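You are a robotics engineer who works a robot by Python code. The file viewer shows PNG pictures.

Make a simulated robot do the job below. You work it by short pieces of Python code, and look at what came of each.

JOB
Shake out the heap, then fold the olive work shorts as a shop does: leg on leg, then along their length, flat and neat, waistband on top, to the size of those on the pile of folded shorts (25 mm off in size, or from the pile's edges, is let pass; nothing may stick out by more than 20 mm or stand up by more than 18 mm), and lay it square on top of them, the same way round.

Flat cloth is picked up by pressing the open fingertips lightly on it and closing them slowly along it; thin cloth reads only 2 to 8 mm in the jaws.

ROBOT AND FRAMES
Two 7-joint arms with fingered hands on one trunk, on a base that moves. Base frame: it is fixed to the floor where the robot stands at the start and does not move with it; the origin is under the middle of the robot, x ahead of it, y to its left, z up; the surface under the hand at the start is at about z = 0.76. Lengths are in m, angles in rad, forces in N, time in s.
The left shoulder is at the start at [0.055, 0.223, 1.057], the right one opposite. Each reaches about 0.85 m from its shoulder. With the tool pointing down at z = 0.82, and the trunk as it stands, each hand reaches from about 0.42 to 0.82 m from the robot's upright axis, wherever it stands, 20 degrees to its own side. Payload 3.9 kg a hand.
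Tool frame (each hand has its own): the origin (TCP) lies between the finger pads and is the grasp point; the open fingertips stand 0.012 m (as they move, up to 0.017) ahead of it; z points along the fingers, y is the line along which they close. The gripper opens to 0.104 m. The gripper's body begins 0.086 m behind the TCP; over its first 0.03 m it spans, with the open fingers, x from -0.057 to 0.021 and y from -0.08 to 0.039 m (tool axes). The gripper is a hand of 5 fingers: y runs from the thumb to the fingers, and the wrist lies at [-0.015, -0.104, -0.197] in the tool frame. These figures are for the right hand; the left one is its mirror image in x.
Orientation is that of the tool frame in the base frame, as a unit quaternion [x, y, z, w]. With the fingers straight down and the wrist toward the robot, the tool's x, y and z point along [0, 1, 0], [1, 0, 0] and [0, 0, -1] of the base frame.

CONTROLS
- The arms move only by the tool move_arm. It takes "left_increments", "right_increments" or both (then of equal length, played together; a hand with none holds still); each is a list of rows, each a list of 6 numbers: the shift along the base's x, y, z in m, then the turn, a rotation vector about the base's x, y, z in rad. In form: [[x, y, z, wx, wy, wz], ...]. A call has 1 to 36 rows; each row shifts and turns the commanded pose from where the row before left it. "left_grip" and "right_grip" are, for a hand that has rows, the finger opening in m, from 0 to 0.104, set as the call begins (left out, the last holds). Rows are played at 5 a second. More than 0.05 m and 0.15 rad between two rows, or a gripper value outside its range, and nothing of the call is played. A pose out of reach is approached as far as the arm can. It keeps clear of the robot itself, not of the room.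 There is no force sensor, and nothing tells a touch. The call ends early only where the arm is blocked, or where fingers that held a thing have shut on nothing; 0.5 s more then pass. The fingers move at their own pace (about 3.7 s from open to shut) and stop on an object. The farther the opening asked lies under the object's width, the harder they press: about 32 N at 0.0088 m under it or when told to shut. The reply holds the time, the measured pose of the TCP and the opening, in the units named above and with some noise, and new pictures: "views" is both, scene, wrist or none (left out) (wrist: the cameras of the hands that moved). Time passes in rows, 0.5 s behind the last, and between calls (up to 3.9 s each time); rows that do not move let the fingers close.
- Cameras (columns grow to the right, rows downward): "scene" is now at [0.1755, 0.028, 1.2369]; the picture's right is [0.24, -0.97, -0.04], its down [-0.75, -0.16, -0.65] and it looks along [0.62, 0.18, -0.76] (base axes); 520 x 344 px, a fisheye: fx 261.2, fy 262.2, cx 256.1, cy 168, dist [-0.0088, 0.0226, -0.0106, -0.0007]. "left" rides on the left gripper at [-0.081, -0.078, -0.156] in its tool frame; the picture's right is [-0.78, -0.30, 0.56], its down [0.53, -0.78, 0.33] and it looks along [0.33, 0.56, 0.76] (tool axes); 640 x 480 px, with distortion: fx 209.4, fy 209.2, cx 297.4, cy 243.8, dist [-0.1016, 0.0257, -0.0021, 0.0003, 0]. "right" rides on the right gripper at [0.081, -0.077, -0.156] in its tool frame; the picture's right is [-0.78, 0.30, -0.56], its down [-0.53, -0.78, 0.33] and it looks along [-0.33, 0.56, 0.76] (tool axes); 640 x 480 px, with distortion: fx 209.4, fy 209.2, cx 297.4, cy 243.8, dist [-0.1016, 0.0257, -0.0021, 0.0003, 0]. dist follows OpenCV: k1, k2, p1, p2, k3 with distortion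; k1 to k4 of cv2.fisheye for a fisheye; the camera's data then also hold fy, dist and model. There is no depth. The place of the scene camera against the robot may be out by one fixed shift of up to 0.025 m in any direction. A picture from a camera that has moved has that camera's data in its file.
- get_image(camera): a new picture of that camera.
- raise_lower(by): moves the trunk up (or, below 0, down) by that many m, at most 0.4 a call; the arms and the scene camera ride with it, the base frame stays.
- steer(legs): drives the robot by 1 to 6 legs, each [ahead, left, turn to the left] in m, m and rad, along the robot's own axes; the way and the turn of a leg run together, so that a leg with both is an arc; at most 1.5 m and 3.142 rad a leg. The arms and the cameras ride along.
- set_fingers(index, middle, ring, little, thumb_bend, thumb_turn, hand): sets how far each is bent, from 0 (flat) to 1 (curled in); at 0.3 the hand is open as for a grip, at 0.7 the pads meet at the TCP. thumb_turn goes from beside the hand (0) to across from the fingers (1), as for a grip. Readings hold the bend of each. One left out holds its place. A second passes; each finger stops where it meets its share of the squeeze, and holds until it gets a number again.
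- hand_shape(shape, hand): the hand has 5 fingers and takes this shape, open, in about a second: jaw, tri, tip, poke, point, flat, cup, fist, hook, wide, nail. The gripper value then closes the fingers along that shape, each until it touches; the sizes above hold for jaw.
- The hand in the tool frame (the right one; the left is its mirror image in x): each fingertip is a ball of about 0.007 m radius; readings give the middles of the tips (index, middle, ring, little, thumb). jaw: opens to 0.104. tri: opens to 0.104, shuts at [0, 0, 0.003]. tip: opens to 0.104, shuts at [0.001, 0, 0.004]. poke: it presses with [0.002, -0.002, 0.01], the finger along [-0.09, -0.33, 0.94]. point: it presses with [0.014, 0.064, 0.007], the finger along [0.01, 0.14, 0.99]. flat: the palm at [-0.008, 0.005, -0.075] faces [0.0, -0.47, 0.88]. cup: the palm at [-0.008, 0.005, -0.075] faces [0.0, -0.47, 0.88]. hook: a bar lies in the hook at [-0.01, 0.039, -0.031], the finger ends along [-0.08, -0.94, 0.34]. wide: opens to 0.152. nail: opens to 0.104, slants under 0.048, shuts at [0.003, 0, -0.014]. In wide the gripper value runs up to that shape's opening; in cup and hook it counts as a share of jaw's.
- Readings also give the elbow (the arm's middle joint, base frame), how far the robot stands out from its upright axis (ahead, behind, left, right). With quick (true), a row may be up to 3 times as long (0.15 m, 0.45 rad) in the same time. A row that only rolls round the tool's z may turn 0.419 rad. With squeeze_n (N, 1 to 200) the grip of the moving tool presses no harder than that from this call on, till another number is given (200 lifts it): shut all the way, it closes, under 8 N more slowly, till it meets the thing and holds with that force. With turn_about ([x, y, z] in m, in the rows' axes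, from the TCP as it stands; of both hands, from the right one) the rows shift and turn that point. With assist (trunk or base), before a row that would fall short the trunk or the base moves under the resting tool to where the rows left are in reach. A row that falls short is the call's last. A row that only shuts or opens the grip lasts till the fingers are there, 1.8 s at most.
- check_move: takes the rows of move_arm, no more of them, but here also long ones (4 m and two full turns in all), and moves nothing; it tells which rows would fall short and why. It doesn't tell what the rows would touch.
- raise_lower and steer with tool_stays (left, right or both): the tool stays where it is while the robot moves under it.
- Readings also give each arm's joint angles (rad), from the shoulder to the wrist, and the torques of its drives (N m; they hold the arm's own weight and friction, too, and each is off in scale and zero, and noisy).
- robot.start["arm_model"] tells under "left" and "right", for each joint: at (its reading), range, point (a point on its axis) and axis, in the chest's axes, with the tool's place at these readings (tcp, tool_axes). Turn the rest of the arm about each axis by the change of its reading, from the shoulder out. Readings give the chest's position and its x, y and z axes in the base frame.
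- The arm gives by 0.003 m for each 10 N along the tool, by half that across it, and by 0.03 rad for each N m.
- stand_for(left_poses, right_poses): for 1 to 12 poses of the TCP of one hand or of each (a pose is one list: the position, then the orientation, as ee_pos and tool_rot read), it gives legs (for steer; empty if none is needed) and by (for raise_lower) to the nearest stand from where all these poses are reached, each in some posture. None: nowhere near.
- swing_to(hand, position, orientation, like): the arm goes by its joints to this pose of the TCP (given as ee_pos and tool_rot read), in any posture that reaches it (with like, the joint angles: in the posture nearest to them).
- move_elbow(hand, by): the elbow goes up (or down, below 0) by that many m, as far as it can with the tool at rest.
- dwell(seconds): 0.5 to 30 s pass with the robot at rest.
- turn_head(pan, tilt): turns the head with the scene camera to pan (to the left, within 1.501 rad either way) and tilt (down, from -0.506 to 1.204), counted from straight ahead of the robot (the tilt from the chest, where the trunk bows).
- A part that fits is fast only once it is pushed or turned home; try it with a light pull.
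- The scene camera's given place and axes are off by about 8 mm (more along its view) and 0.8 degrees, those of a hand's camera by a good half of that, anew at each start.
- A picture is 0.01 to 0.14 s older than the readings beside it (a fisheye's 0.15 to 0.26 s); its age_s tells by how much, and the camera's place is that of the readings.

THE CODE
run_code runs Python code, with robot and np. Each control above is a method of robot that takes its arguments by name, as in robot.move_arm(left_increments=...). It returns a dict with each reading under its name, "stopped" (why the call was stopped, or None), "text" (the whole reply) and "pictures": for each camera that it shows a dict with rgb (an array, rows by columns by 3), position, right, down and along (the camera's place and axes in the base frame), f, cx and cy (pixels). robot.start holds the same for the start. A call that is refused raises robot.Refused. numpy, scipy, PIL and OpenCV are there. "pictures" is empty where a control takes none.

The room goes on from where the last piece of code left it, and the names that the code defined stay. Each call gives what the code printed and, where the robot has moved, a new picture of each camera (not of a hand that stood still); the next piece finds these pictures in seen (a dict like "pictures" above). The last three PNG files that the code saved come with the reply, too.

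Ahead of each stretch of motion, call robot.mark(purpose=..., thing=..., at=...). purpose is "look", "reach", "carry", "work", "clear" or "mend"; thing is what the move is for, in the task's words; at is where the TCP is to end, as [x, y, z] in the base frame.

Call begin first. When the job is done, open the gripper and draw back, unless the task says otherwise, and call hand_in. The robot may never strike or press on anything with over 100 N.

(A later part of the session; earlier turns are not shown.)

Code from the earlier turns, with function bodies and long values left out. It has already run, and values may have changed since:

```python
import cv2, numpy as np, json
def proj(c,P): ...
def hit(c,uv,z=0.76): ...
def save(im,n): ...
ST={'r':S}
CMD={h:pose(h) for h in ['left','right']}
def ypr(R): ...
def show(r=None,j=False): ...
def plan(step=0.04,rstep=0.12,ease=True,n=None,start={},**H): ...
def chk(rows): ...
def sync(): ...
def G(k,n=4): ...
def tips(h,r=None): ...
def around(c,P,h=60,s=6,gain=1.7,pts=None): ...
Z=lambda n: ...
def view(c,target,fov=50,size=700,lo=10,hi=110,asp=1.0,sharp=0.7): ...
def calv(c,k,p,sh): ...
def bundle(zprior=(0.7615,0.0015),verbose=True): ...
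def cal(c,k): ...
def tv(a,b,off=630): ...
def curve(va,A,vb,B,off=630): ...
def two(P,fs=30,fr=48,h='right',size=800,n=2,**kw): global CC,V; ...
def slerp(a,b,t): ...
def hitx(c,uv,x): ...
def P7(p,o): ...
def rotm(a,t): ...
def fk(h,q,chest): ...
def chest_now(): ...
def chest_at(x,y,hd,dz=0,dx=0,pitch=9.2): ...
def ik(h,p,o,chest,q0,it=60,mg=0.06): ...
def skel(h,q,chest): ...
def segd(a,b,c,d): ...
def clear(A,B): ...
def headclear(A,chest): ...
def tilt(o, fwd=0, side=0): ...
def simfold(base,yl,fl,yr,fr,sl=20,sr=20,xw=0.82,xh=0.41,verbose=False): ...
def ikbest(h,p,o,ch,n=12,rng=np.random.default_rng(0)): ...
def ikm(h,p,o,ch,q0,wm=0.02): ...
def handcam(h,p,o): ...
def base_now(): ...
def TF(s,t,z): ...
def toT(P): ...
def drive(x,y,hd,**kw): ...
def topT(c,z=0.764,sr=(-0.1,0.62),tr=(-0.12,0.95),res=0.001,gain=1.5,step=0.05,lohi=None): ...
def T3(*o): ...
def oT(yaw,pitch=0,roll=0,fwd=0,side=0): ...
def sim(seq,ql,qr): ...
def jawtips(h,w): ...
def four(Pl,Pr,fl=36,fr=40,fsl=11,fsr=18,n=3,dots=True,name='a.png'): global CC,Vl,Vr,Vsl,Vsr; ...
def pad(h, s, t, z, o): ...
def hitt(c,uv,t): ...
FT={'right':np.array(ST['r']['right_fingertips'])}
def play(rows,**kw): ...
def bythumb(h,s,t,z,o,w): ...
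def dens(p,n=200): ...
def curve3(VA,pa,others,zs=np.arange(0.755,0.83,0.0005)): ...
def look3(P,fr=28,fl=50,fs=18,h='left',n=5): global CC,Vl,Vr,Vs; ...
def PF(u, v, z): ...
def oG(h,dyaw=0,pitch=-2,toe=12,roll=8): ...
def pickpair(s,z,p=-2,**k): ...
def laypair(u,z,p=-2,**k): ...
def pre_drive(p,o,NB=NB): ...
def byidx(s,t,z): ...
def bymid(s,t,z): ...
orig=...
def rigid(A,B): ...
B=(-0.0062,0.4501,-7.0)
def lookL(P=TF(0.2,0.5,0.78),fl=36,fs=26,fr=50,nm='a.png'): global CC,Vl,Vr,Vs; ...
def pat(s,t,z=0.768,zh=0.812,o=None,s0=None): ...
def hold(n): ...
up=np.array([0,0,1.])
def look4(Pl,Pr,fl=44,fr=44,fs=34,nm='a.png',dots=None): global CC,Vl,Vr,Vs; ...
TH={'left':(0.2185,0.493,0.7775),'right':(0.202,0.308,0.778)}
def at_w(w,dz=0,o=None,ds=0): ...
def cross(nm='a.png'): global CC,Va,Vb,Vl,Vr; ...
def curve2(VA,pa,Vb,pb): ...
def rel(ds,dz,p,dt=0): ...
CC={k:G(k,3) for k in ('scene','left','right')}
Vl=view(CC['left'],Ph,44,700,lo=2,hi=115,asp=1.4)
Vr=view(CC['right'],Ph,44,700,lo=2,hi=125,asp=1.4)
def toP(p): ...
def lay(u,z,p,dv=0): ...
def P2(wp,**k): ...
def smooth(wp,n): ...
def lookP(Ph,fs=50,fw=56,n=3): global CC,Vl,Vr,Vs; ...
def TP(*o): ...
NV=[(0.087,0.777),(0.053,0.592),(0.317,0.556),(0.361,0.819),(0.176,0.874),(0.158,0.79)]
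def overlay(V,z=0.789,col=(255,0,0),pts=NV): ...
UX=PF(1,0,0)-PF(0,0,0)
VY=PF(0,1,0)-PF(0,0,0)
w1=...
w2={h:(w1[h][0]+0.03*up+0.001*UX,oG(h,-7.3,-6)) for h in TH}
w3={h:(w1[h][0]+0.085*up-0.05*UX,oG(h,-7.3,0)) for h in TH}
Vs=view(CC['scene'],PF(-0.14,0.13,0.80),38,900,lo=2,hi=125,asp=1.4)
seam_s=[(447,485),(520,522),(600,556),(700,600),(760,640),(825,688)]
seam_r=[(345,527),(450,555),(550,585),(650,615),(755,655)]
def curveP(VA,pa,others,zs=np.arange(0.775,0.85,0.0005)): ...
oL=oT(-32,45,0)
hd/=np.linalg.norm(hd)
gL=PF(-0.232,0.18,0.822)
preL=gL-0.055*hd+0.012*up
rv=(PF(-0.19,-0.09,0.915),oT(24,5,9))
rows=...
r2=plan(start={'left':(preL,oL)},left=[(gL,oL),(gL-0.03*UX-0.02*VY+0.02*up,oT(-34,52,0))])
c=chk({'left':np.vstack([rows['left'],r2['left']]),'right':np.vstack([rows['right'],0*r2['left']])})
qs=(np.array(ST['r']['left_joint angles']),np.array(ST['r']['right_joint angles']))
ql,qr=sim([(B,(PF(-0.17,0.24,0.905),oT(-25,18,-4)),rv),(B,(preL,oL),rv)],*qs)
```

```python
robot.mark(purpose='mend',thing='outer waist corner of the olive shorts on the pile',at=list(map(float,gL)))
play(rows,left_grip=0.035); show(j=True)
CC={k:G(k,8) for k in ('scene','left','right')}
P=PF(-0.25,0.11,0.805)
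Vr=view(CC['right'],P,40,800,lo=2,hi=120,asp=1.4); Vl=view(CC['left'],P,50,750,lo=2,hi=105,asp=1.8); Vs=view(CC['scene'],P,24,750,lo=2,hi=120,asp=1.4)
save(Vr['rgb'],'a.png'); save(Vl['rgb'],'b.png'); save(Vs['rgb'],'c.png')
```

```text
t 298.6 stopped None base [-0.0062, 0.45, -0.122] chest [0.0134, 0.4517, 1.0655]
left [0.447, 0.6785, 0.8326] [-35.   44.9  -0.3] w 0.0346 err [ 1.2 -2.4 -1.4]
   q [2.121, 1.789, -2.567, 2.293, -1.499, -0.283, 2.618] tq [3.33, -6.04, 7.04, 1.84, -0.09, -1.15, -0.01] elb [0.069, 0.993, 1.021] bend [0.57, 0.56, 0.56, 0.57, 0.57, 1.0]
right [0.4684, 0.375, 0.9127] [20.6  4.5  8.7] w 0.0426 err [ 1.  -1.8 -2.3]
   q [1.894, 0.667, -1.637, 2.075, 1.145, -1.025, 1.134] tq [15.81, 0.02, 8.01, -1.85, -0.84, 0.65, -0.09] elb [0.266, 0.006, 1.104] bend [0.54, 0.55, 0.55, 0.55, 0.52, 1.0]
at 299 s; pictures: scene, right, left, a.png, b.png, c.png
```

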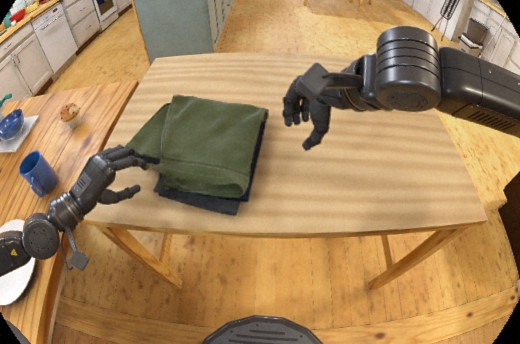

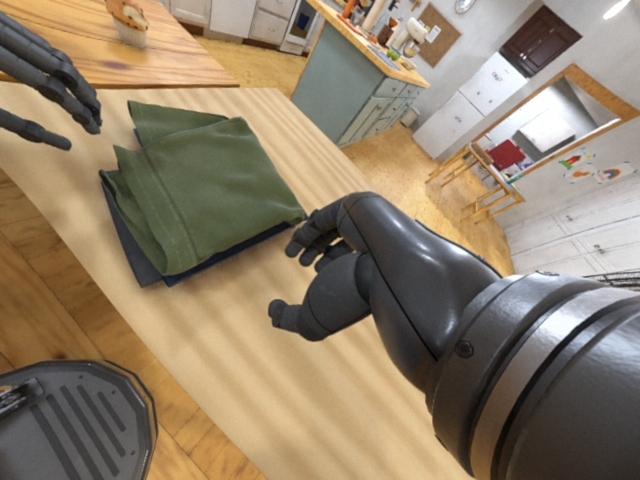

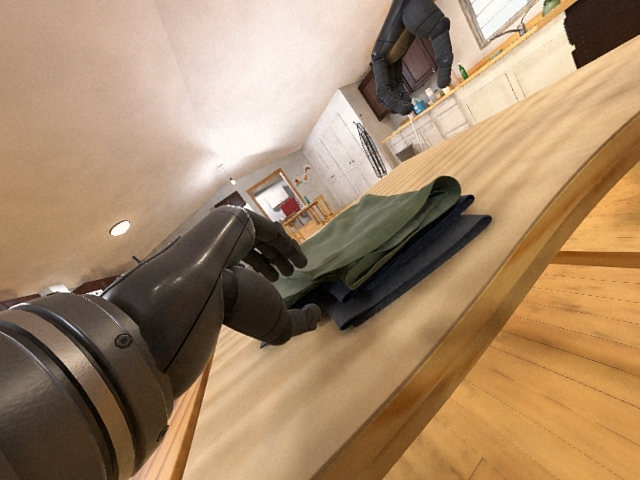

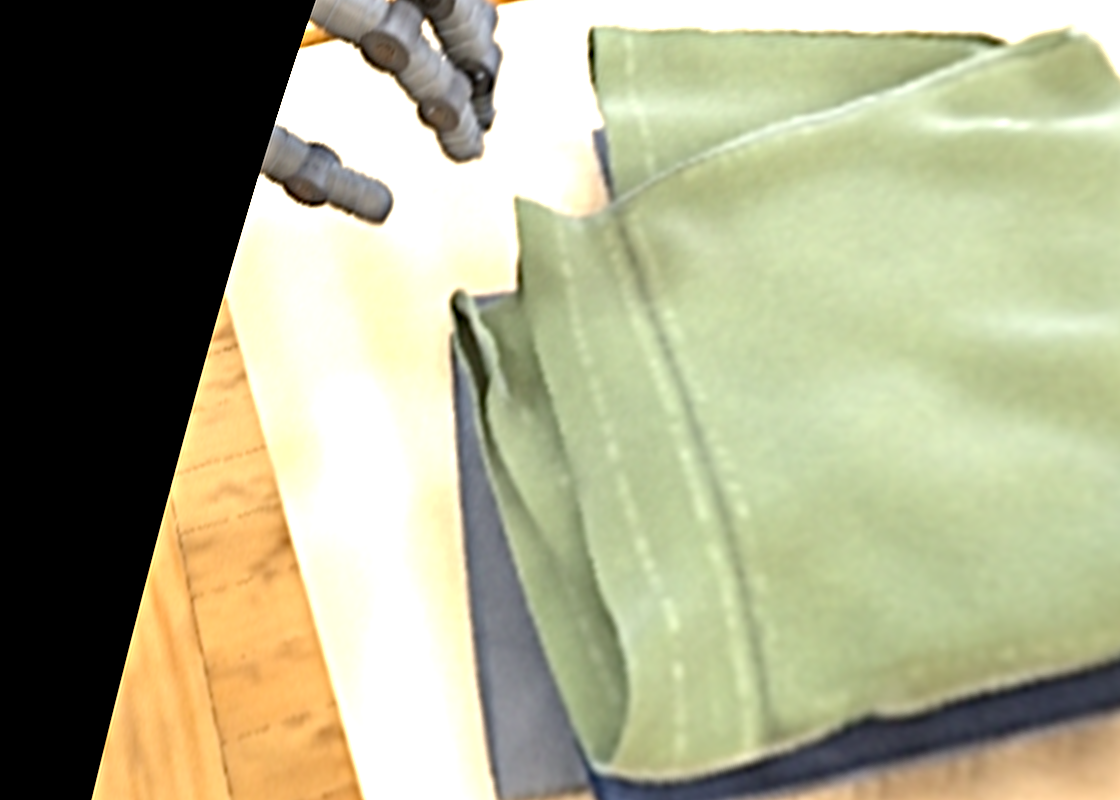

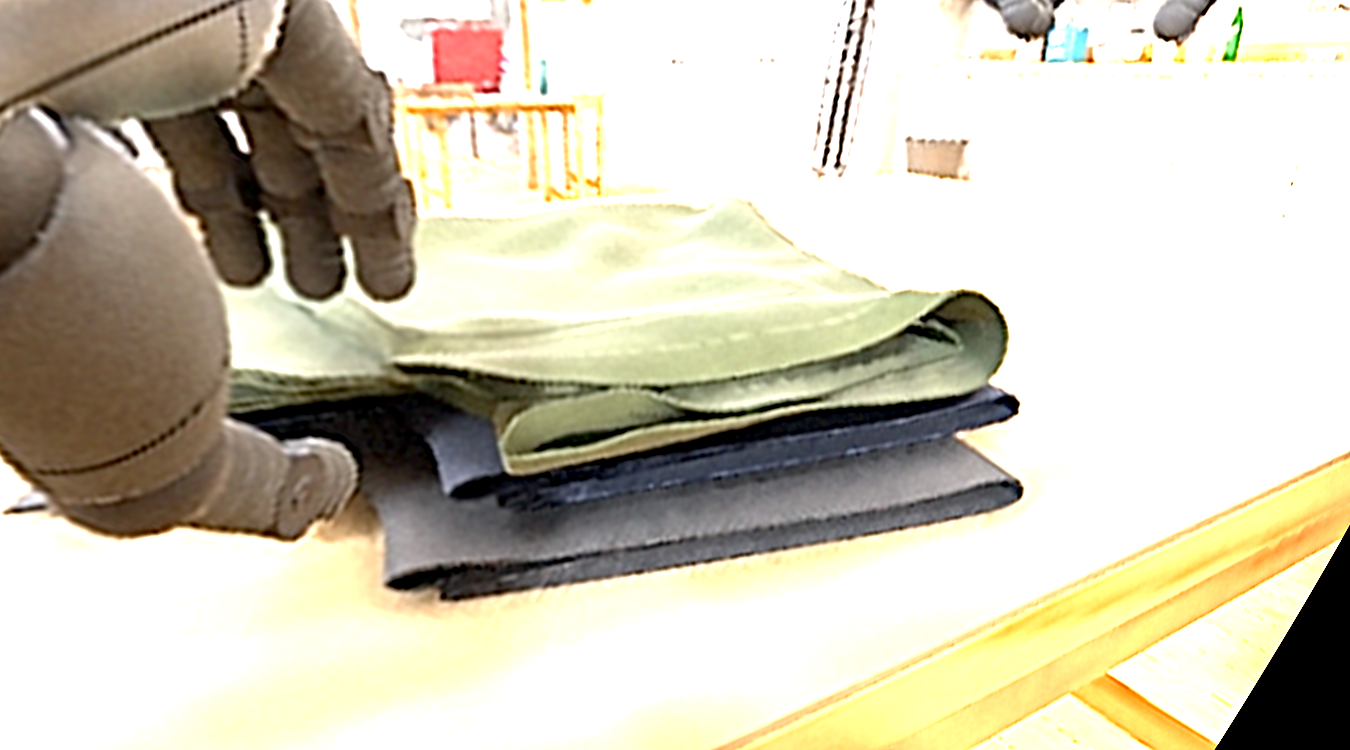

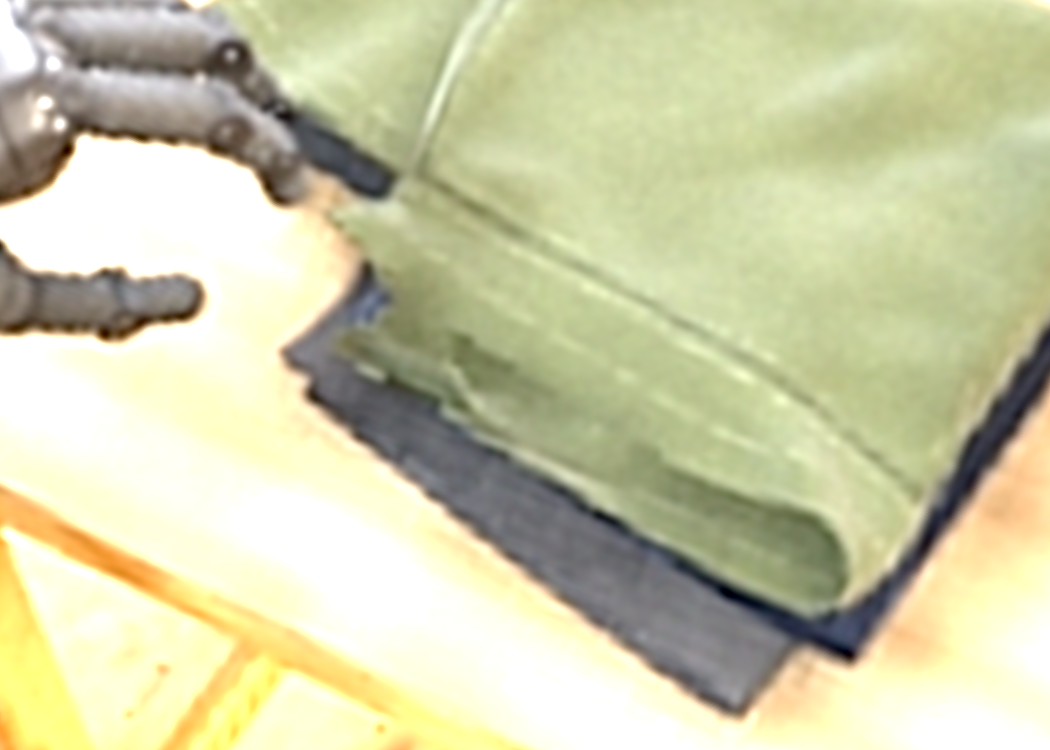

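```python
print('outer',TP((Vl,(392,364)),(Vr,(516,197)),(Vs,(328,212))))
print('inner',TP((Vl,(505,468)),(Vr,(455,297)),(Vs,(335,350))))
print('navy WR',TP((Vl,(1018,402)),(Vs,(855,660))),'grey WR',TP((Vl,(1022,490)),(Vs,(740,716))),'grey WL',TP((Vl,(385,585)),(Vs,(281,354))))
L1l=[(392,364),(470,373),(560,384),(650,388),(750,375),(850,352),(910,322),(965,292),(1000,315),(1007,345)]
L1r=[(516,197),(520,280),(545,380),(570,480),(595,570),(622,640),(630,700),(618,750),(600,768)]
L1s=[(328,212),(380,275),(430,320),(520,385),(640,450),(730,490),(810,508),(845,555),(842,595)]
print('L1'); curveP(Vl,L1l,[(Vr,L1r),(Vs,L1s)])
L4l=[(512,474),(600,460),(700,437),(800,415),(900,402),(975,392)]
L4r=[(455,310),(478,420),(505,520),(540,630),(575,720),(595,765)]
L4s=[(335,350),(440,405),(520,455),(620,520),(720,580),(810,615)]
print('L4'); curveP(Vl,L4l,[(Vr,L4r),(Vs,L4s)])
print('L3 edge'); curveP(Vl,[(505,440),(530,410),(600,392),(650,390),(700,410)],[(Vr,[(460,291),(480,330),(498,370),(507,395)]),(Vs,[(345,340),(400,335),(455,345),(470,390),(500,430)])])
print(np.array([toP(p) for p in tips('left')]).round(3))
```

```text
outer (array([-0.2491,  0.1893,  0.8193]), array([0.0015, 0.0011, 0.0019]))
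inner (array([-0.2754,  0.1654,  0.7975]), array([0.0016, 0.0016, 0.0013]))
navy WR (array([-0.2578, -0.0136,  0.7824]), array([0.0006, 0.0006])) grey WR (array([-0.284 ,  0.0051,  0.7651]), array([0.0009, 0.0009])) grey WL (array([-0.2688,  0.1977,  0.7643]), array([0.0004, 0.0004]))
L1
(392, 364) [-0.248  0.189  0.817] [2.1, 1.4]
(470, 373) [-0.252  0.169  0.814] [0.7, 1.0]
(560, 384) [-0.253  0.145  0.808] [0.5, 0.3]
(650, 388) [-0.253  0.119  0.803] [0.3, 0.7]
(750, 375) [-0.252  0.086  0.802] [0.9, 0.9]
(850, 352) [-0.25   0.05   0.805] [1.5, 1.9]
(910, 322) [-0.251  0.029  0.813] [0.3, 2.2]
(965, 292) [-0.252  0.009  0.822] [1.2, 1.7]
(1000, 315) [-0.256 -0.003  0.814] [1.3, 0.5]
(1007, 345) [-0.259 -0.004  0.804] [1.2, 3.8]
L4
(512, 474) [-0.275  0.163  0.793] [1.5, 2.8]
(600, 460) [-0.274  0.14   0.793] [2.1, 4.2]
(700, 437) [-0.272  0.111  0.794] [2.9, 3.6]
(800, 415) [-0.272  0.079  0.796] [1.3, 2.8]
(900, 402) [-0.268  0.043  0.794] [1.0, 1.5]
(975, 392) [-0.261  0.008  0.79 ] [1.6, 2.2]
L3 edge
(505, 440) [-0.272  0.164  0.802] [1.5, 1.2]
(530, 410) [-0.275  0.157  0.81 ] [0.4, 1.0]
(600, 392) [-0.268  0.138  0.81 ] [2.3, 5.2]
(650, 390) [-0.265  0.123  0.807] [2.1, 1.9]
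(700, 410) [-0.269  0.109  0.801] [7.6, 1.8]
[[-0.265  0.185  0.847]
 [-0.258  0.201  0.847]
 [-0.256  0.217  0.85 ]
 [-0.256  0.234  0.86 ]
 [-0.296  0.204  0.813]]
at 299 s; pictures: none, as the robot has not moved
```

```python
gL=PF(-0.236,0.175,0.8205)+np.array([-0.0012,0.0024,0.0014])
rows=plan(step=0.015,left=[(gL-0.025*hd-0.001*up,oL),(gL,oL)]); c=chk(rows)
play(rows); print(np.array([toP(p) for p in tips('left')]).round(3))
ST['r']=robot.move_arm(left_increments=[[0]*6]*4,left_grip=0.0); show(j=True)
def lookB(P=PF(-0.22,0.12,0.805),fr=46,fl=50,fs=28,n=5):
    global CC,Vr,Vl,Vs
    CC={k:G(k,n) for k in ('scene','left','right')}
    Vr=view(CC['right'],P,fr,750,lo=2,hi=125,asp=1.4); Vl=view(CC['left'],P,fl,700,lo=2,hi=110,asp=1.8); Vs=view(CC['scene'],P,fs,700,lo=2,hi=125,asp=1.4)
    save(Vr['rgb'],'a.png'); save(Vl['rgb'],'b.png'); save(Vs['rgb'],'c.png')
lookB()
```

```text
every row is in reach
left fingertips at the last pose, as now bent (base frame): [[0.498, 0.629, 0.835], [0.509, 0.643, 0.835], [0.516, 0.657, 0.838], [0.519, 0.675, 0.848], [0.473, 0.654, 0.801]]
[[-0.221  0.162  0.836]
 [-0.215  0.179  0.836]
 [-0.212  0.194  0.838]
 [-0.213  0.212  0.848]
 [-0.254  0.181  0.8  ]]
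t 302.9 stopped None base [-0.0062, 0.4501, -0.122] chest [0.0142, 0.4515, 1.0646]
left [0.4861, 0.6453, 0.8201] [-35.   44.9  -0.3] w 0.0 err [ 1.7 -2.3 -1.8]
   q [1.941, 1.464, -2.482, 2.222, -1.227, -0.546, 2.484] tq [5.46, -2.93, 7.41, 1.51, -0.32, -0.93, -0.02] elb [0.168, 0.983, 1.054] bend [0.68, 0.71, 0.72, 0.72, 0.7, 1.0]
right [0.4689, 0.3749, 0.9124] [20.6  4.5  8.7] w 0.0426 err [ 1.5 -1.9 -2.6]
   q [1.897, 0.667, -1.635, 2.075, 1.147, -1.026, 1.134] tq [16.27, 0.47, 8.17, -1.58, -0.7, 0.57, -0.04] elb [0.266, 0.006, 1.103] bend [0.54, 0.55, 0.55, 0.55, 0.52, 1.0]
at 303 s; pictures: scene, left, a.png, b.png, c.png
```

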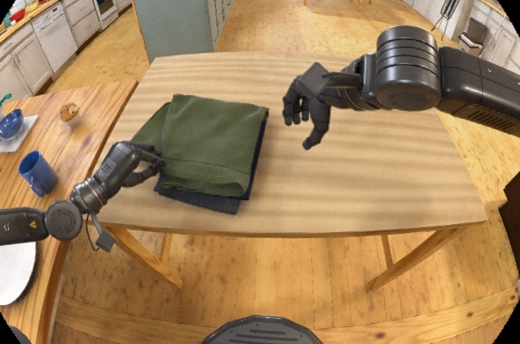

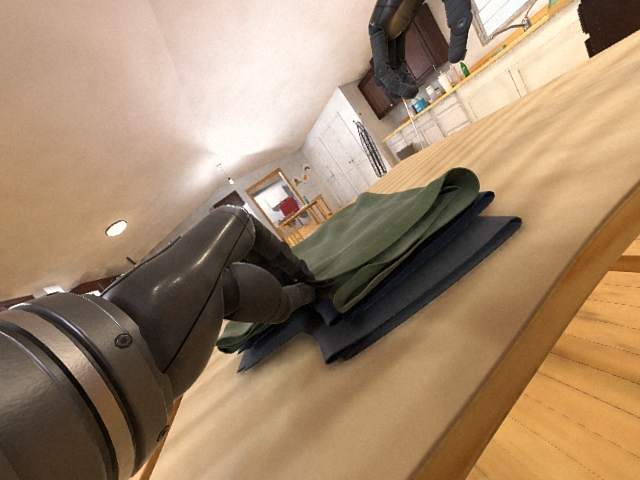

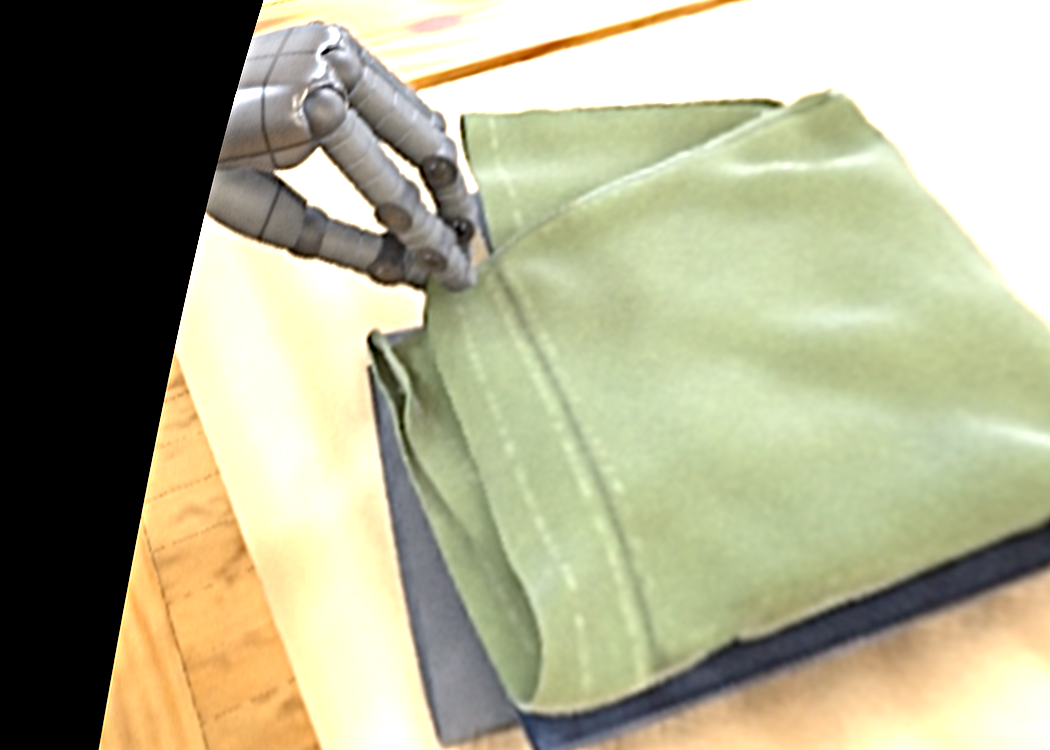

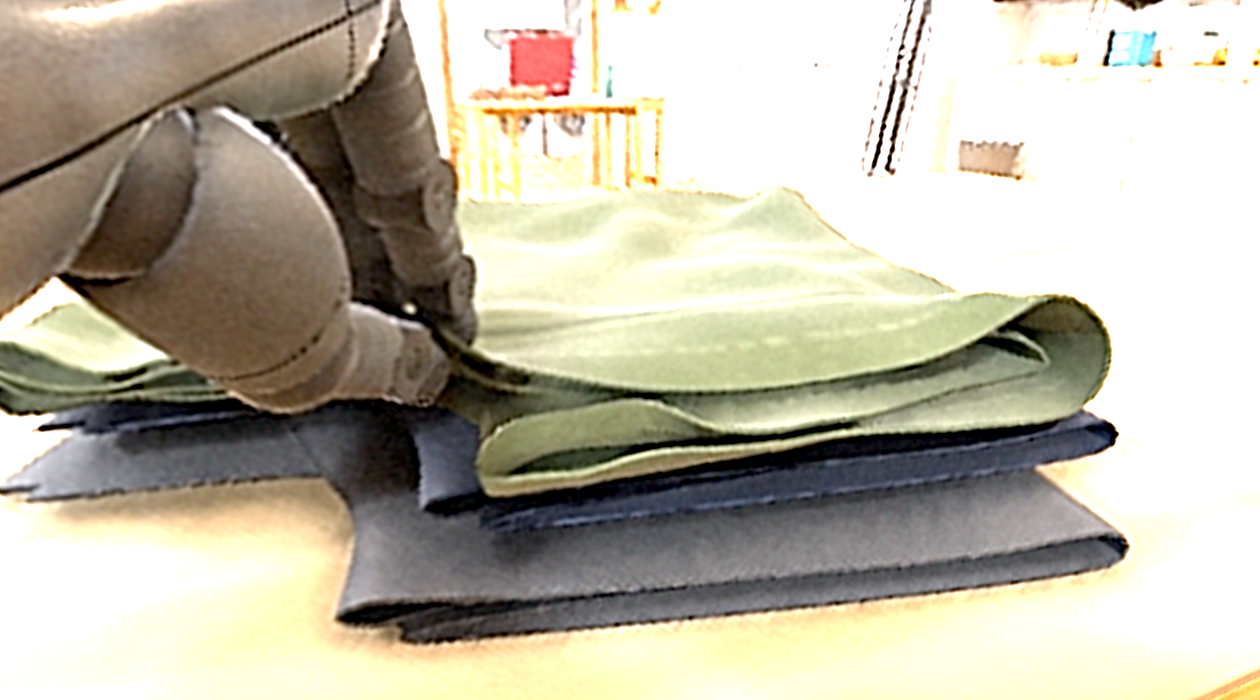

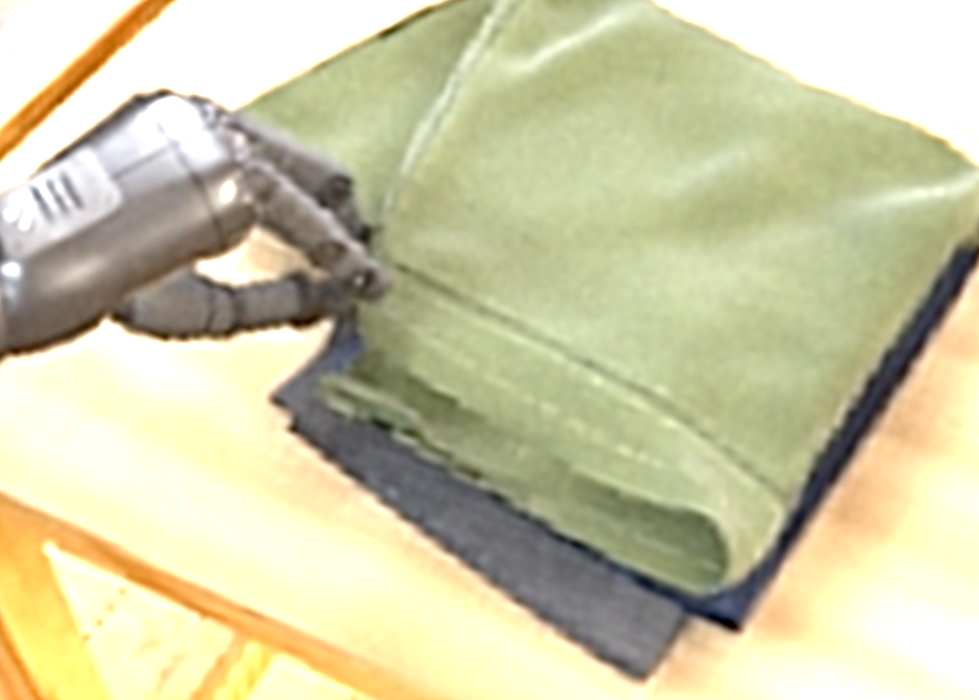

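```python
oL2=oT(-33,55,0); g0=CMD['left'][0]
robot.mark(purpose='mend',thing='waistband of the olive shorts: bring the outer half level with the inner',at=list(map(float,g0-0.023*UX-0.007*VY+0.01*up)))
rows=plan(step=0.008,left=[(g0-0.004*UX+0.016*up,oT(-32,51,0)),(g0-0.015*UX-0.004*VY+0.019*up,oL2),(g0-0.023*UX-0.007*VY+0.010*up,oL2)])
c=chk(rows)
if 'every row' in c['text']: play(rows)
show(j=True); lookB(P=PF(-0.18,0.12,0.805),fr=52,fs=34)
```

```text
every row is in reach
left fingertips at the last pose, as now bent (base frame): [[0.464, 0.635, 0.832], [0.472, 0.65, 0.828], [0.478, 0.666, 0.83], [0.48, 0.684, 0.839], [0.46, 0.644, 0.822]]
t 304.6 stopped None base [-0.0062, 0.4501, -0.122] chest [0.0143, 0.4515, 1.0643]
left [0.4621, 0.6436, 0.8311] [-35.   54.7  -1.3] w 0.0 err [ 1.7 -2.6 -0.8]
   q [1.693, 1.501, -2.353, 2.234, -1.522, -0.747, 2.648] tq [4.53, 0.19, 6.23, 1.77, -0.32, -1.18, -0.03] elb [0.155, 0.986, 1.043] bend [0.68, 0.71, 0.72, 0.72, 0.7, 1.0]
right [0.4689, 0.3748, 0.9123] [20.6  4.5  8.7] w 0.0426 err [ 1.5 -2.  -2.7]
   q [1.897, 0.667, -1.634, 2.077, 1.148, -1.026, 1.134] tq [16.76, 0.4, 8.23, -1.63, -0.72, 0.58, -0.06] elb [0.266, 0.006, 1.103] bend [0.54, 0.55, 0.55, 0.55, 0.52, 1.0]
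at 305 s; pictures: scene, left, a.png, b.png, c.png
```

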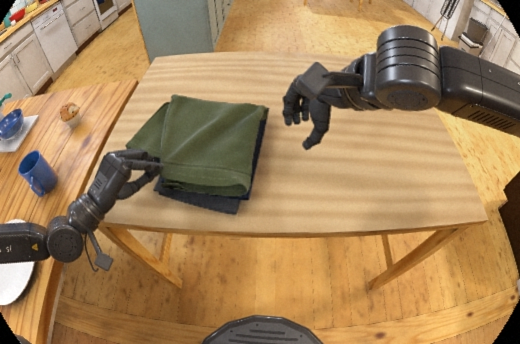

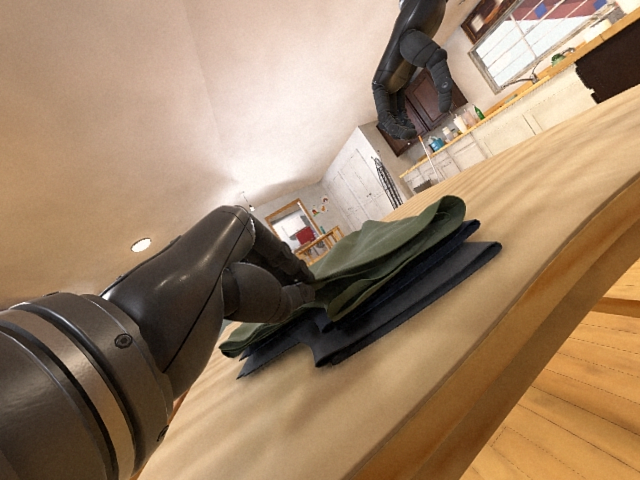

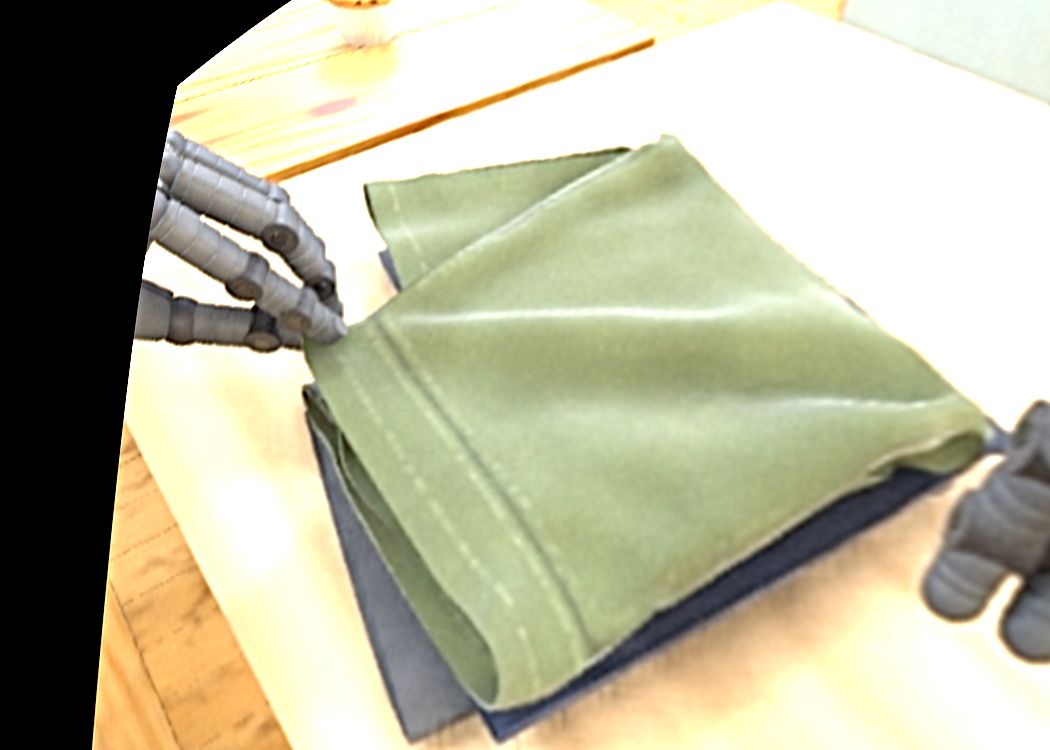

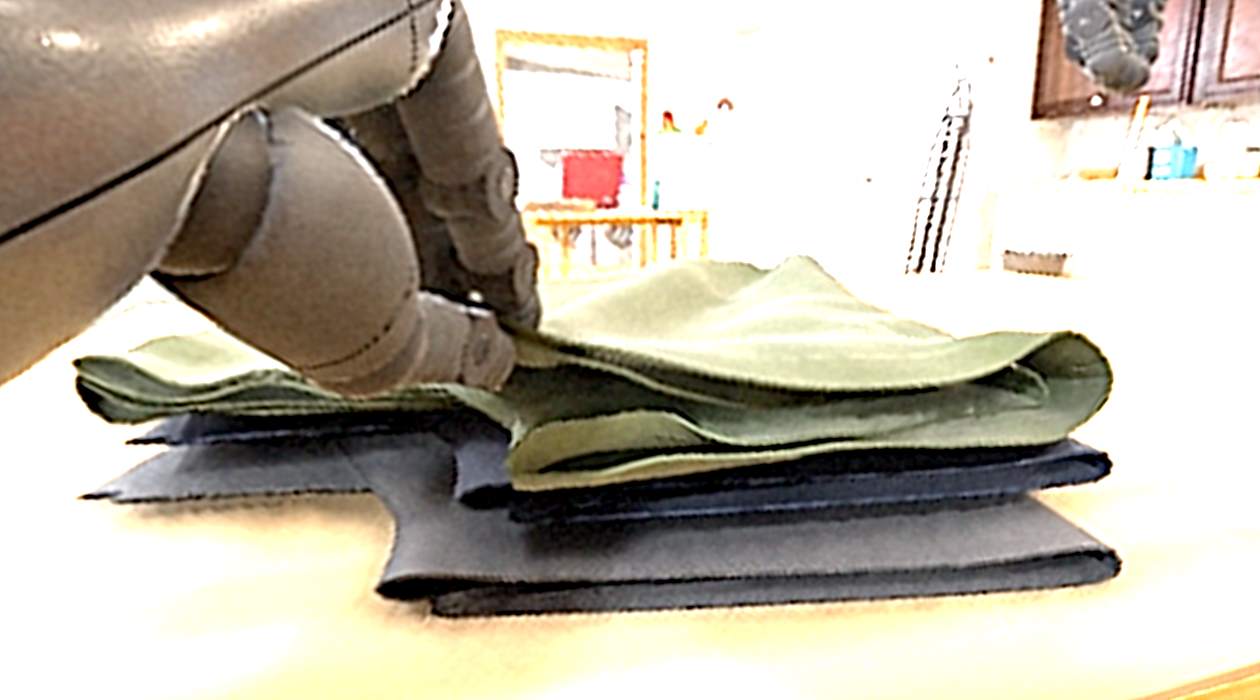

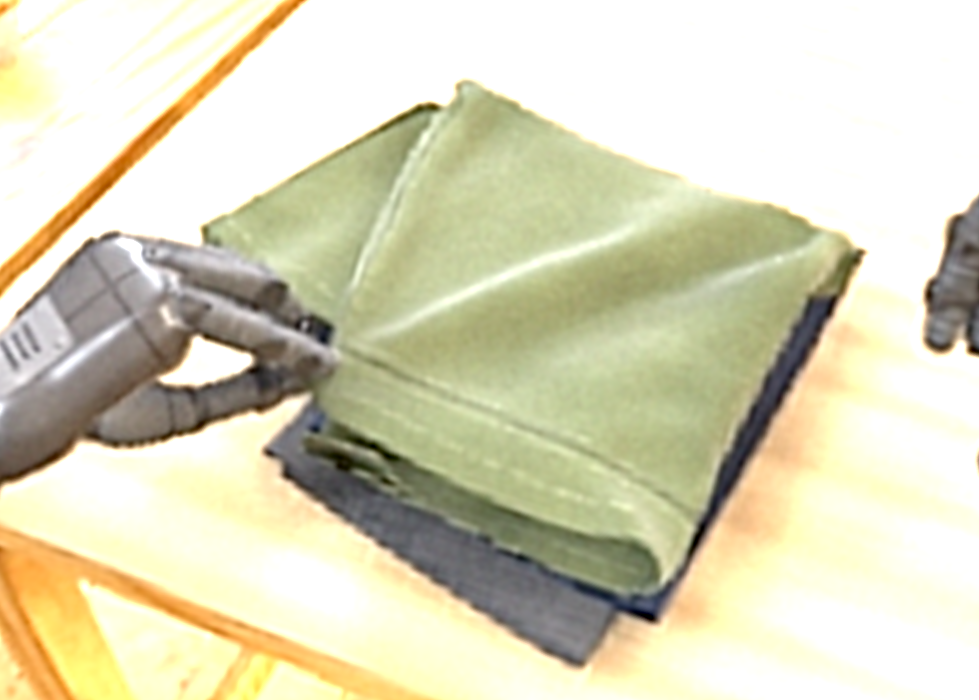

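```python
g1=CMD['left'][0]
robot.mark(purpose='clear',thing='waist corner of the olive shorts',at=list(map(float,g1-0.035*UX+0.045*VY+0.012*up)))
rows={'left':np.array([np.r_[-0.003*up,0,0,0],np.r_[-0.002*up,0,0,0],np.zeros(6)])}
st={'left':(g1-0.005*up,oL2)}
r2=plan(step=0.014,start=st,left=[(g1-0.012*UX+0.016*VY-0.003*up,oL2),(g1-0.03*UX+0.045*VY+0.015*up,oT(-32,48,0))])
rows={'left':np.vstack([rows['left'],r2['left']])}; c=chk(rows)
if 'every row' in c['text']: play(rows,left_grip=0.02)
show(j=True); lookB(P=PF(-0.16,0.13,0.805),fr=52,fl=44,fs=36,n=8)
```

```text
every row is in reach
left fingertips at the last pose, as now bent (base frame): [[0.445, 0.686, 0.846], [0.453, 0.701, 0.843], [0.459, 0.717, 0.845], [0.462, 0.735, 0.855], [0.441, 0.695, 0.838]]
t 306.9 stopped None base [-0.0062, 0.4501, -0.122] chest [0.0134, 0.4517, 1.0654]
left [0.4431, 0.6957, 0.8458] [-34.8  48.   -0.2] w 0.0208 err [ 1.1 -1.4 -1.1]
   q [1.487, 1.756, -2.016, 2.281, -1.681, -0.464, 2.85] tq [2.77, 3.72, 6.88, 1.52, -0.18, -1.3, 0.03] elb [0.076, 0.995, 1.062] bend [0.62, 0.62, 0.62, 0.63, 0.62, 1.0]
right [0.4684, 0.375, 0.9126] [20.6  4.5  8.7] w 0.0426 err [ 1.  -1.8 -2.4]
   q [1.897, 0.667, -1.641, 2.075, 1.147, -1.021, 1.136] tq [16.58, 0.17, 8.19, -1.61, -0.74, 0.54, -0.04] elb [0.266, 0.006, 1.105] bend [0.54, 0.55, 0.55, 0.55, 0.52, 1.0]
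at 307 s; pictures: scene, left, a.png, b.png, c.png
```

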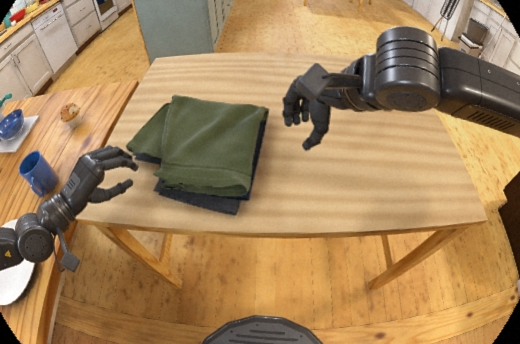

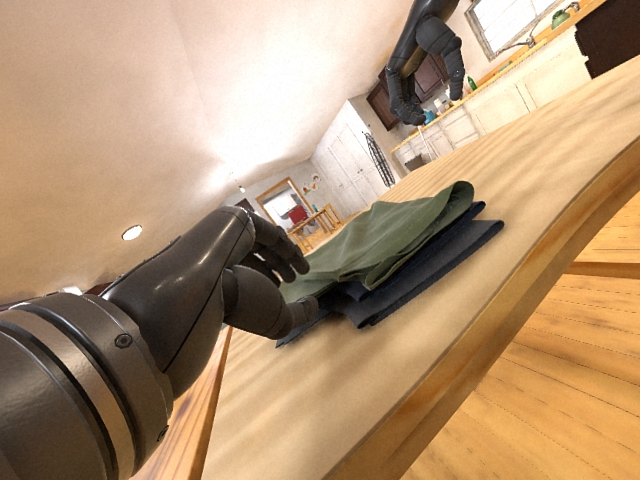

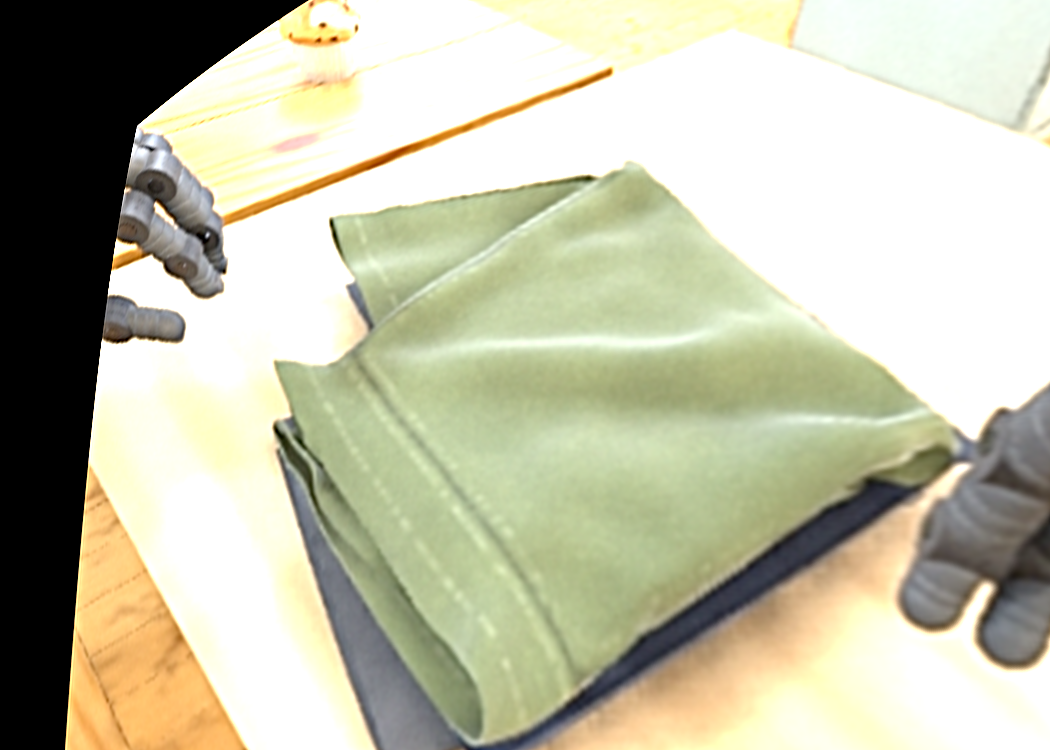

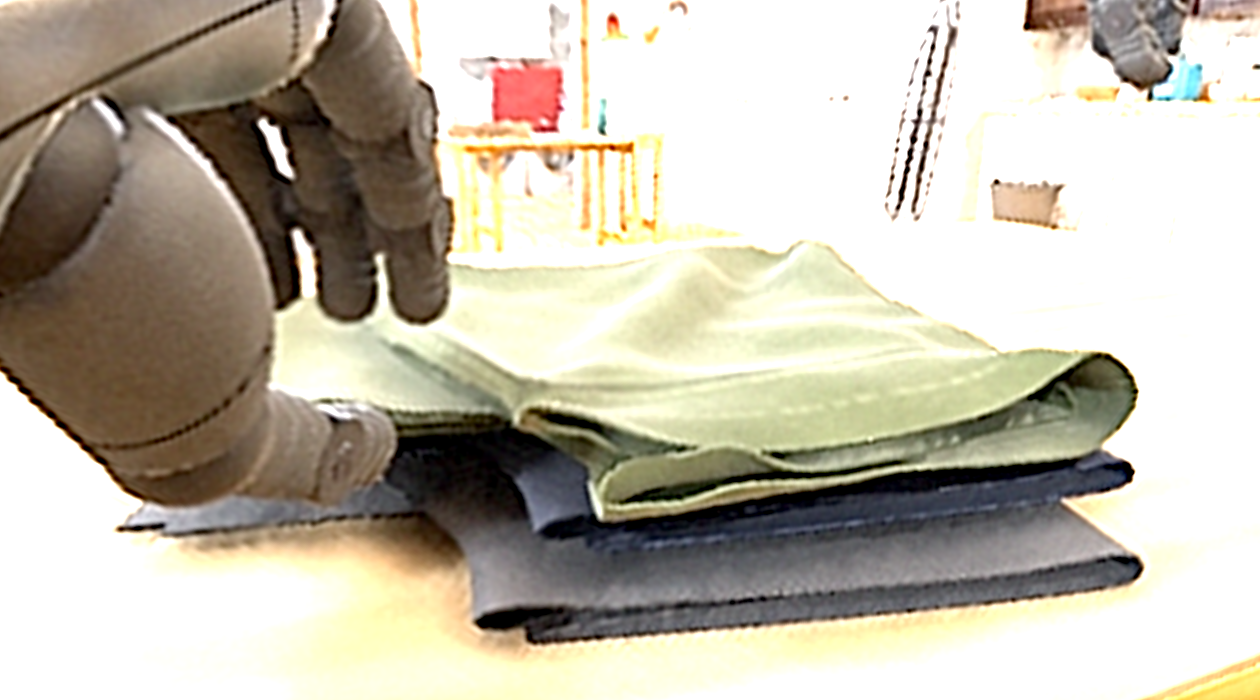

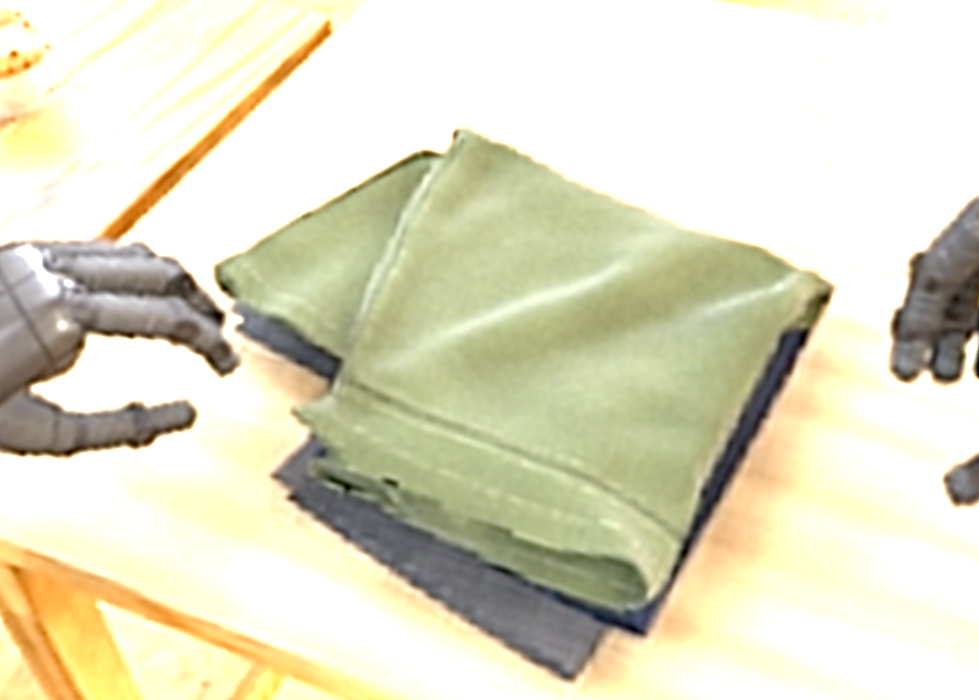

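```python
C8=CC
print('outer',TP((Vl,(520,412)),(Vr,(275,361)),(Vs,(293,411))))
print('inner',TP((Vl,(598,515)),(Vr,(276,426)),(Vs,(305,468))))
print('fold L',TP((Vr,(630,163)),(Vs,(460,130))))
print('fold R top',TP((Vl,(808,242)),(Vr,(930,408)),(Vs,(805,270))))
print('ridge',TP((Vl,(700,251)),(Vr,(760,315)),(Vs,(655,232))))
print('hem',TP((Vr,(331,217)),(Vs,(217,272))))
print('band loop',TP((Vl,(1103,353)),(Vr,(478,685)),(Vs,(625,558))))
L1l=[(520,412),(600,422),(700,446),(800,452),(900,437),(1000,410),(1060,378),(1103,353),(1130,375)]
L1r=[(275,361),(295,420),(330,475),(370,540),(420,610),(460,660),(480,700),(478,740)]
L1s=[(293,411),(330,445),(400,482),(480,520),(560,550),(625,558),(648,585)]
print('L1'); curveP(Vl,L1l,[(Vr,L1r),(Vs,L1s)])
print('wrinkle'); curveP(Vs,[(430,345),(500,312),(560,285),(620,258)],[(Vr,[(400,348),(480,345),(600,341),(690,338),(750,318)])])
print('wrinkle2'); curveP(Vs,[(690,310),(740,297),(790,283)],[(Vr,[(700,418),(780,418),(860,420),(925,412)])])
print('side seam'); curveP(Vs,[(440,165),(410,215),(385,265),(365,310)],[(Vr,[(610,178),(540,215),(470,260),(400,308),(360,348)])])
print('band seam'); curveP(Vs,[(350,385),(420,412),(500,442),(580,478),(640,510)],[(Vr,[(360,360),(410,425),(470,500),(520,570),(555,635),(575,685)])])
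```

```text
outer (array([-0.2624,  0.1811,  0.8202]), array([0.0011, 0.0019, 0.0024]))
inner (array([-0.2736,  0.1653,  0.7961]), array([0.0019, 0.0007, 0.002 ]))
fold L (array([-0.0216,  0.2425,  0.8256]), array([0.0003, 0.0003]))
fold R top (array([-0.0344,  0.0053,  0.8275]), array([0.0045, 0.0031, 0.0014]))
ridge (array([-0.0636,  0.0803,  0.8344]), array([0.0108, 0.0039, 0.0069]))
hem (array([-0.2014,  0.2858,  0.8181]), array([0.001, 0.001]))
band loop (array([-0.2508,  0.0004,  0.8218]), array([0.0016, 0.0013, 0.0028]))
L1
(520, 412) [-0.262  0.182  0.819] [2.5, 2.9]
(600, 422) [-0.264  0.162  0.816] [1.5, 1.5]
(700, 446) [-0.262  0.134  0.806] [2.0, 3.1]
(800, 452) [-0.259  0.103  0.8  ] [2.0, 4.0]
(900, 437) [-0.256  0.07   0.8  ] [2.0, 2.9]
(1000, 410) [-0.252  0.034  0.805] [1.2, 2.0]
(1060, 378) [-0.251  0.013  0.813] [0.6, 3.2]
(1103, 353) [-0.252 -0.     0.821] [0.9, 2.4]
(1130, 375) [-0.253 -0.01   0.813] [3.0, 3.0]
wrinkle
(430, 345) [-0.187  0.149  0.821] [0.1]
(500, 312) [-0.131  0.142  0.804] [0.0]
(560, 285) [-0.081  0.132  0.792] [0.1]
(620, 258) [-0.066  0.102  0.816] [0.1]
wrinkle2
(690, 310) [-0.041  0.064  0.775] [1.5]
(740, 297) [-0.034  0.038  0.793] [0.1]
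(790, 283) [-0.073  0.003  0.849] [0.1]
side seam
(440, 165) [-0.055  0.235  0.822] [0.3]
(410, 215) [-0.106  0.221  0.822] [0.3]
(385, 265) [-0.149  0.207  0.821] [0.2]
(365, 310) [-0.184  0.194  0.82 ] [0.1]
band seam
(350, 385) [-0.227  0.171  0.814] [1.2]
(420, 412) [-0.226  0.128  0.818] [0.3]
(500, 442) [-0.223  0.083  0.822] [0.2]
(580, 478) [-0.219  0.041  0.819] [0.3]
(640, 510) [-0.219  0.01   0.818] [0.1]
at 307 s; pictures: none, as the robot has not moved
```

```python
def padP(u,v,z,o): return (PF(u,v,z)-o.apply(FT['right'][1])+np.array([-0.002,0.0018,0]),o)
oF=oT(19,22,0)
pl=(PF(-0.25,0.35,0.905),oT(-28,22,-4))
hov=padP(-0.012,0.232,0.852,oF); prs=padP(-0.012,0.232,0.799,oF)
print(np.array([toP(prs[0]+oF.apply(q)) for q in FT['right']]).round(3), toP(prs[0]+oF.apply([0.081,-0.077,-0.156])).round(3))
rows=plan(left=[(PF(-0.28,0.29,0.875),oT(-31,38,-2)),pl],right=[padP(-0.04,0.08,0.91,oT(21,13,4)),hov])
r2=plan(start={'right':hov},step=0.012,right=[prs])
c=chk({'left':np.vstack([rows['left'],0*r2['right']]),'right':np.vstack([rows['right'],r2['right']])}); print(len(rows['left']))
qs=(np.array(ST['r']['left_joint angles']),np.array(ST['r']['right_joint angles']))
ql,qr=sim([(B,pl,hov),(B,pl,prs),(B,pl,padP(-0.018,0.025,0.799,oF)),(B,pl,padP(-0.235,0.0,0.797,oT(60,20,0))),(B,pl,padP(-0.245,0.18,0.797,oT(65,20,0)))],*qs)
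print([ (toT(a_).round(2),toT(b_).round(2)) for a_,b_,r_ in skel('left',ql,chest_at(*B))])
```

```text
[[-0.034  0.248  0.802]
 [-0.014  0.233  0.799]
 [-0.013  0.21   0.8  ]
 [-0.023  0.177  0.803]
 [-0.088  0.249  0.807]] [-0.252  0.204  0.857]
left hand would fall short: row 2, 3, 4, 5, 6, 7, 8 (row 2: joint 7 at its end (1 is at the shoulder); short by 0.007 m and 0.017 rad; another posture of the arm reaches the last pose; with assist the robot looks for a place from which the rows are in reach)
left fingertips at the last pose, as now bent (base frame): [[0.526, 0.802, 0.906], [0.535, 0.817, 0.905], [0.543, 0.832, 0.908], [0.55, 0.845, 0.919], [0.501, 0.824, 0.894]]
right fingertips at the last pose, as now bent (base frame): [[0.649, 0.646, 0.746], [0.653, 0.629, 0.747], [0.657, 0.613, 0.749], [0.659, 0.599, 0.762], [0.601, 0.626, 0.727]]
10
(-0.0062, 0.4501, -7.0) L 0.000 0.47 R 0.000 0.09 clr 0.086 head 0.364 0.177 elbz 1.07 0.98
(-0.0062, 0.4501, -7.0) L 0.000 0.55 R 0.000 0.06 clr 0.094 head 0.364 0.164 elbz 1.09 0.94
(-0.0062, 0.4501, -7.0) L 0.000 0.64 R 0.000 0.74 clr 0.296 head 0.364 0.234 elbz 1.12 0.91
(-0.0062, 0.4501, -7.0) L 0.000 0.64 R 0.000 0.33 clr 0.325 head 0.364 0.128 elbz 1.14 0.96
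(-0.0062, 0.4501, -7.0) L 0.000 0.64 R 0.000 0.64 clr 0.230 head 0.363 0.156 elbz 1.15 0.92
[(array([-0.3 ,  0.77,  1.06]), array([-0.29,  1.08,  1.15])), (array([-0.29,  1.08,  1.15]), array([-0.01,  1.05,  1.05])), (array([-0.01,  1.05,  1.05]), array([-0.01,  1.05,  1.05])), (array([-0.01,  1.05,  1.05]), array([0.1 , 0.99, 0.96])), (array([0.1 , 0.99, 0.96]), array([0.13, 0.95, 0.9 ])), (array([-0.01,  1.05,  1.05]), array([-0.02,  0.95,  1.03]))]
at 307 s; pictures: scene
```

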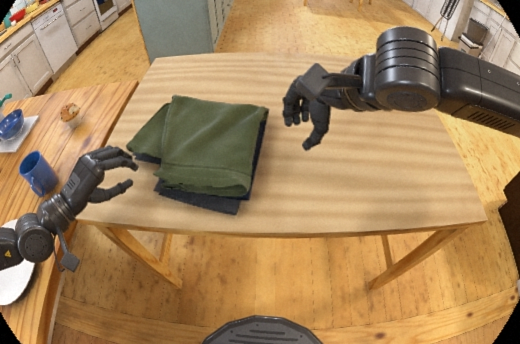

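```python
cands={
'a':[(PF(-0.26,0.26,0.885),oT(-34,34,0)),(PF(-0.19,0.35,0.92),oT(-34,15,-4))],
'b':[(PF(-0.27,0.28,0.875),oT(-40,38,0)),(PF(-0.22,0.36,0.91),oT(-48,22,0))],
'c':[(PF(-0.25,0.25,0.885),oT(-32,32,-2)),(PF(-0.17,0.29,0.915),oT(-30,15,-4)),(PF(-0.14,0.37,0.925),oT(-32,8,-6))],
'd':[(PF(-0.27,0.28,0.875),oT(-36,40,6)),(PF(-0.22,0.36,0.90),oT(-40,28,10))],
}
for k,wp in cands.items():
    rr=plan(left=wp); c=robot.check_move(left_increments=rr['left'].tolist()); print(k,len(rr['left']),c['text'].split('\n')[0][:200])
```

```text
a 7 left hand would fall short: row 2, 3, 4, 5, 6 (row 2: joint 7 at its end (1 is at the shoulder); short by 0.006 m and 0.017 rad; another posture of the arm reaches the last pose; with assist the robot
b 7 left hand would fall short: row 2, 3, 4, 5, 6, 7 (row 2: joint 7 at its end (1 is at the shoulder); short by 0.025 m and 0.07 rad; another posture of the arm reaches the last pose; with assist the rob
c 9 every row is in reach
d 6 left hand would fall short: row 3, 4, 5, 6 (row 3: joint 7 at its end (1 is at the shoulder); short by 0.031 m and 0.07 rad; another posture of the arm reaches the last pose; with assist the robot loo
at 307 s; pictures: scene
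```

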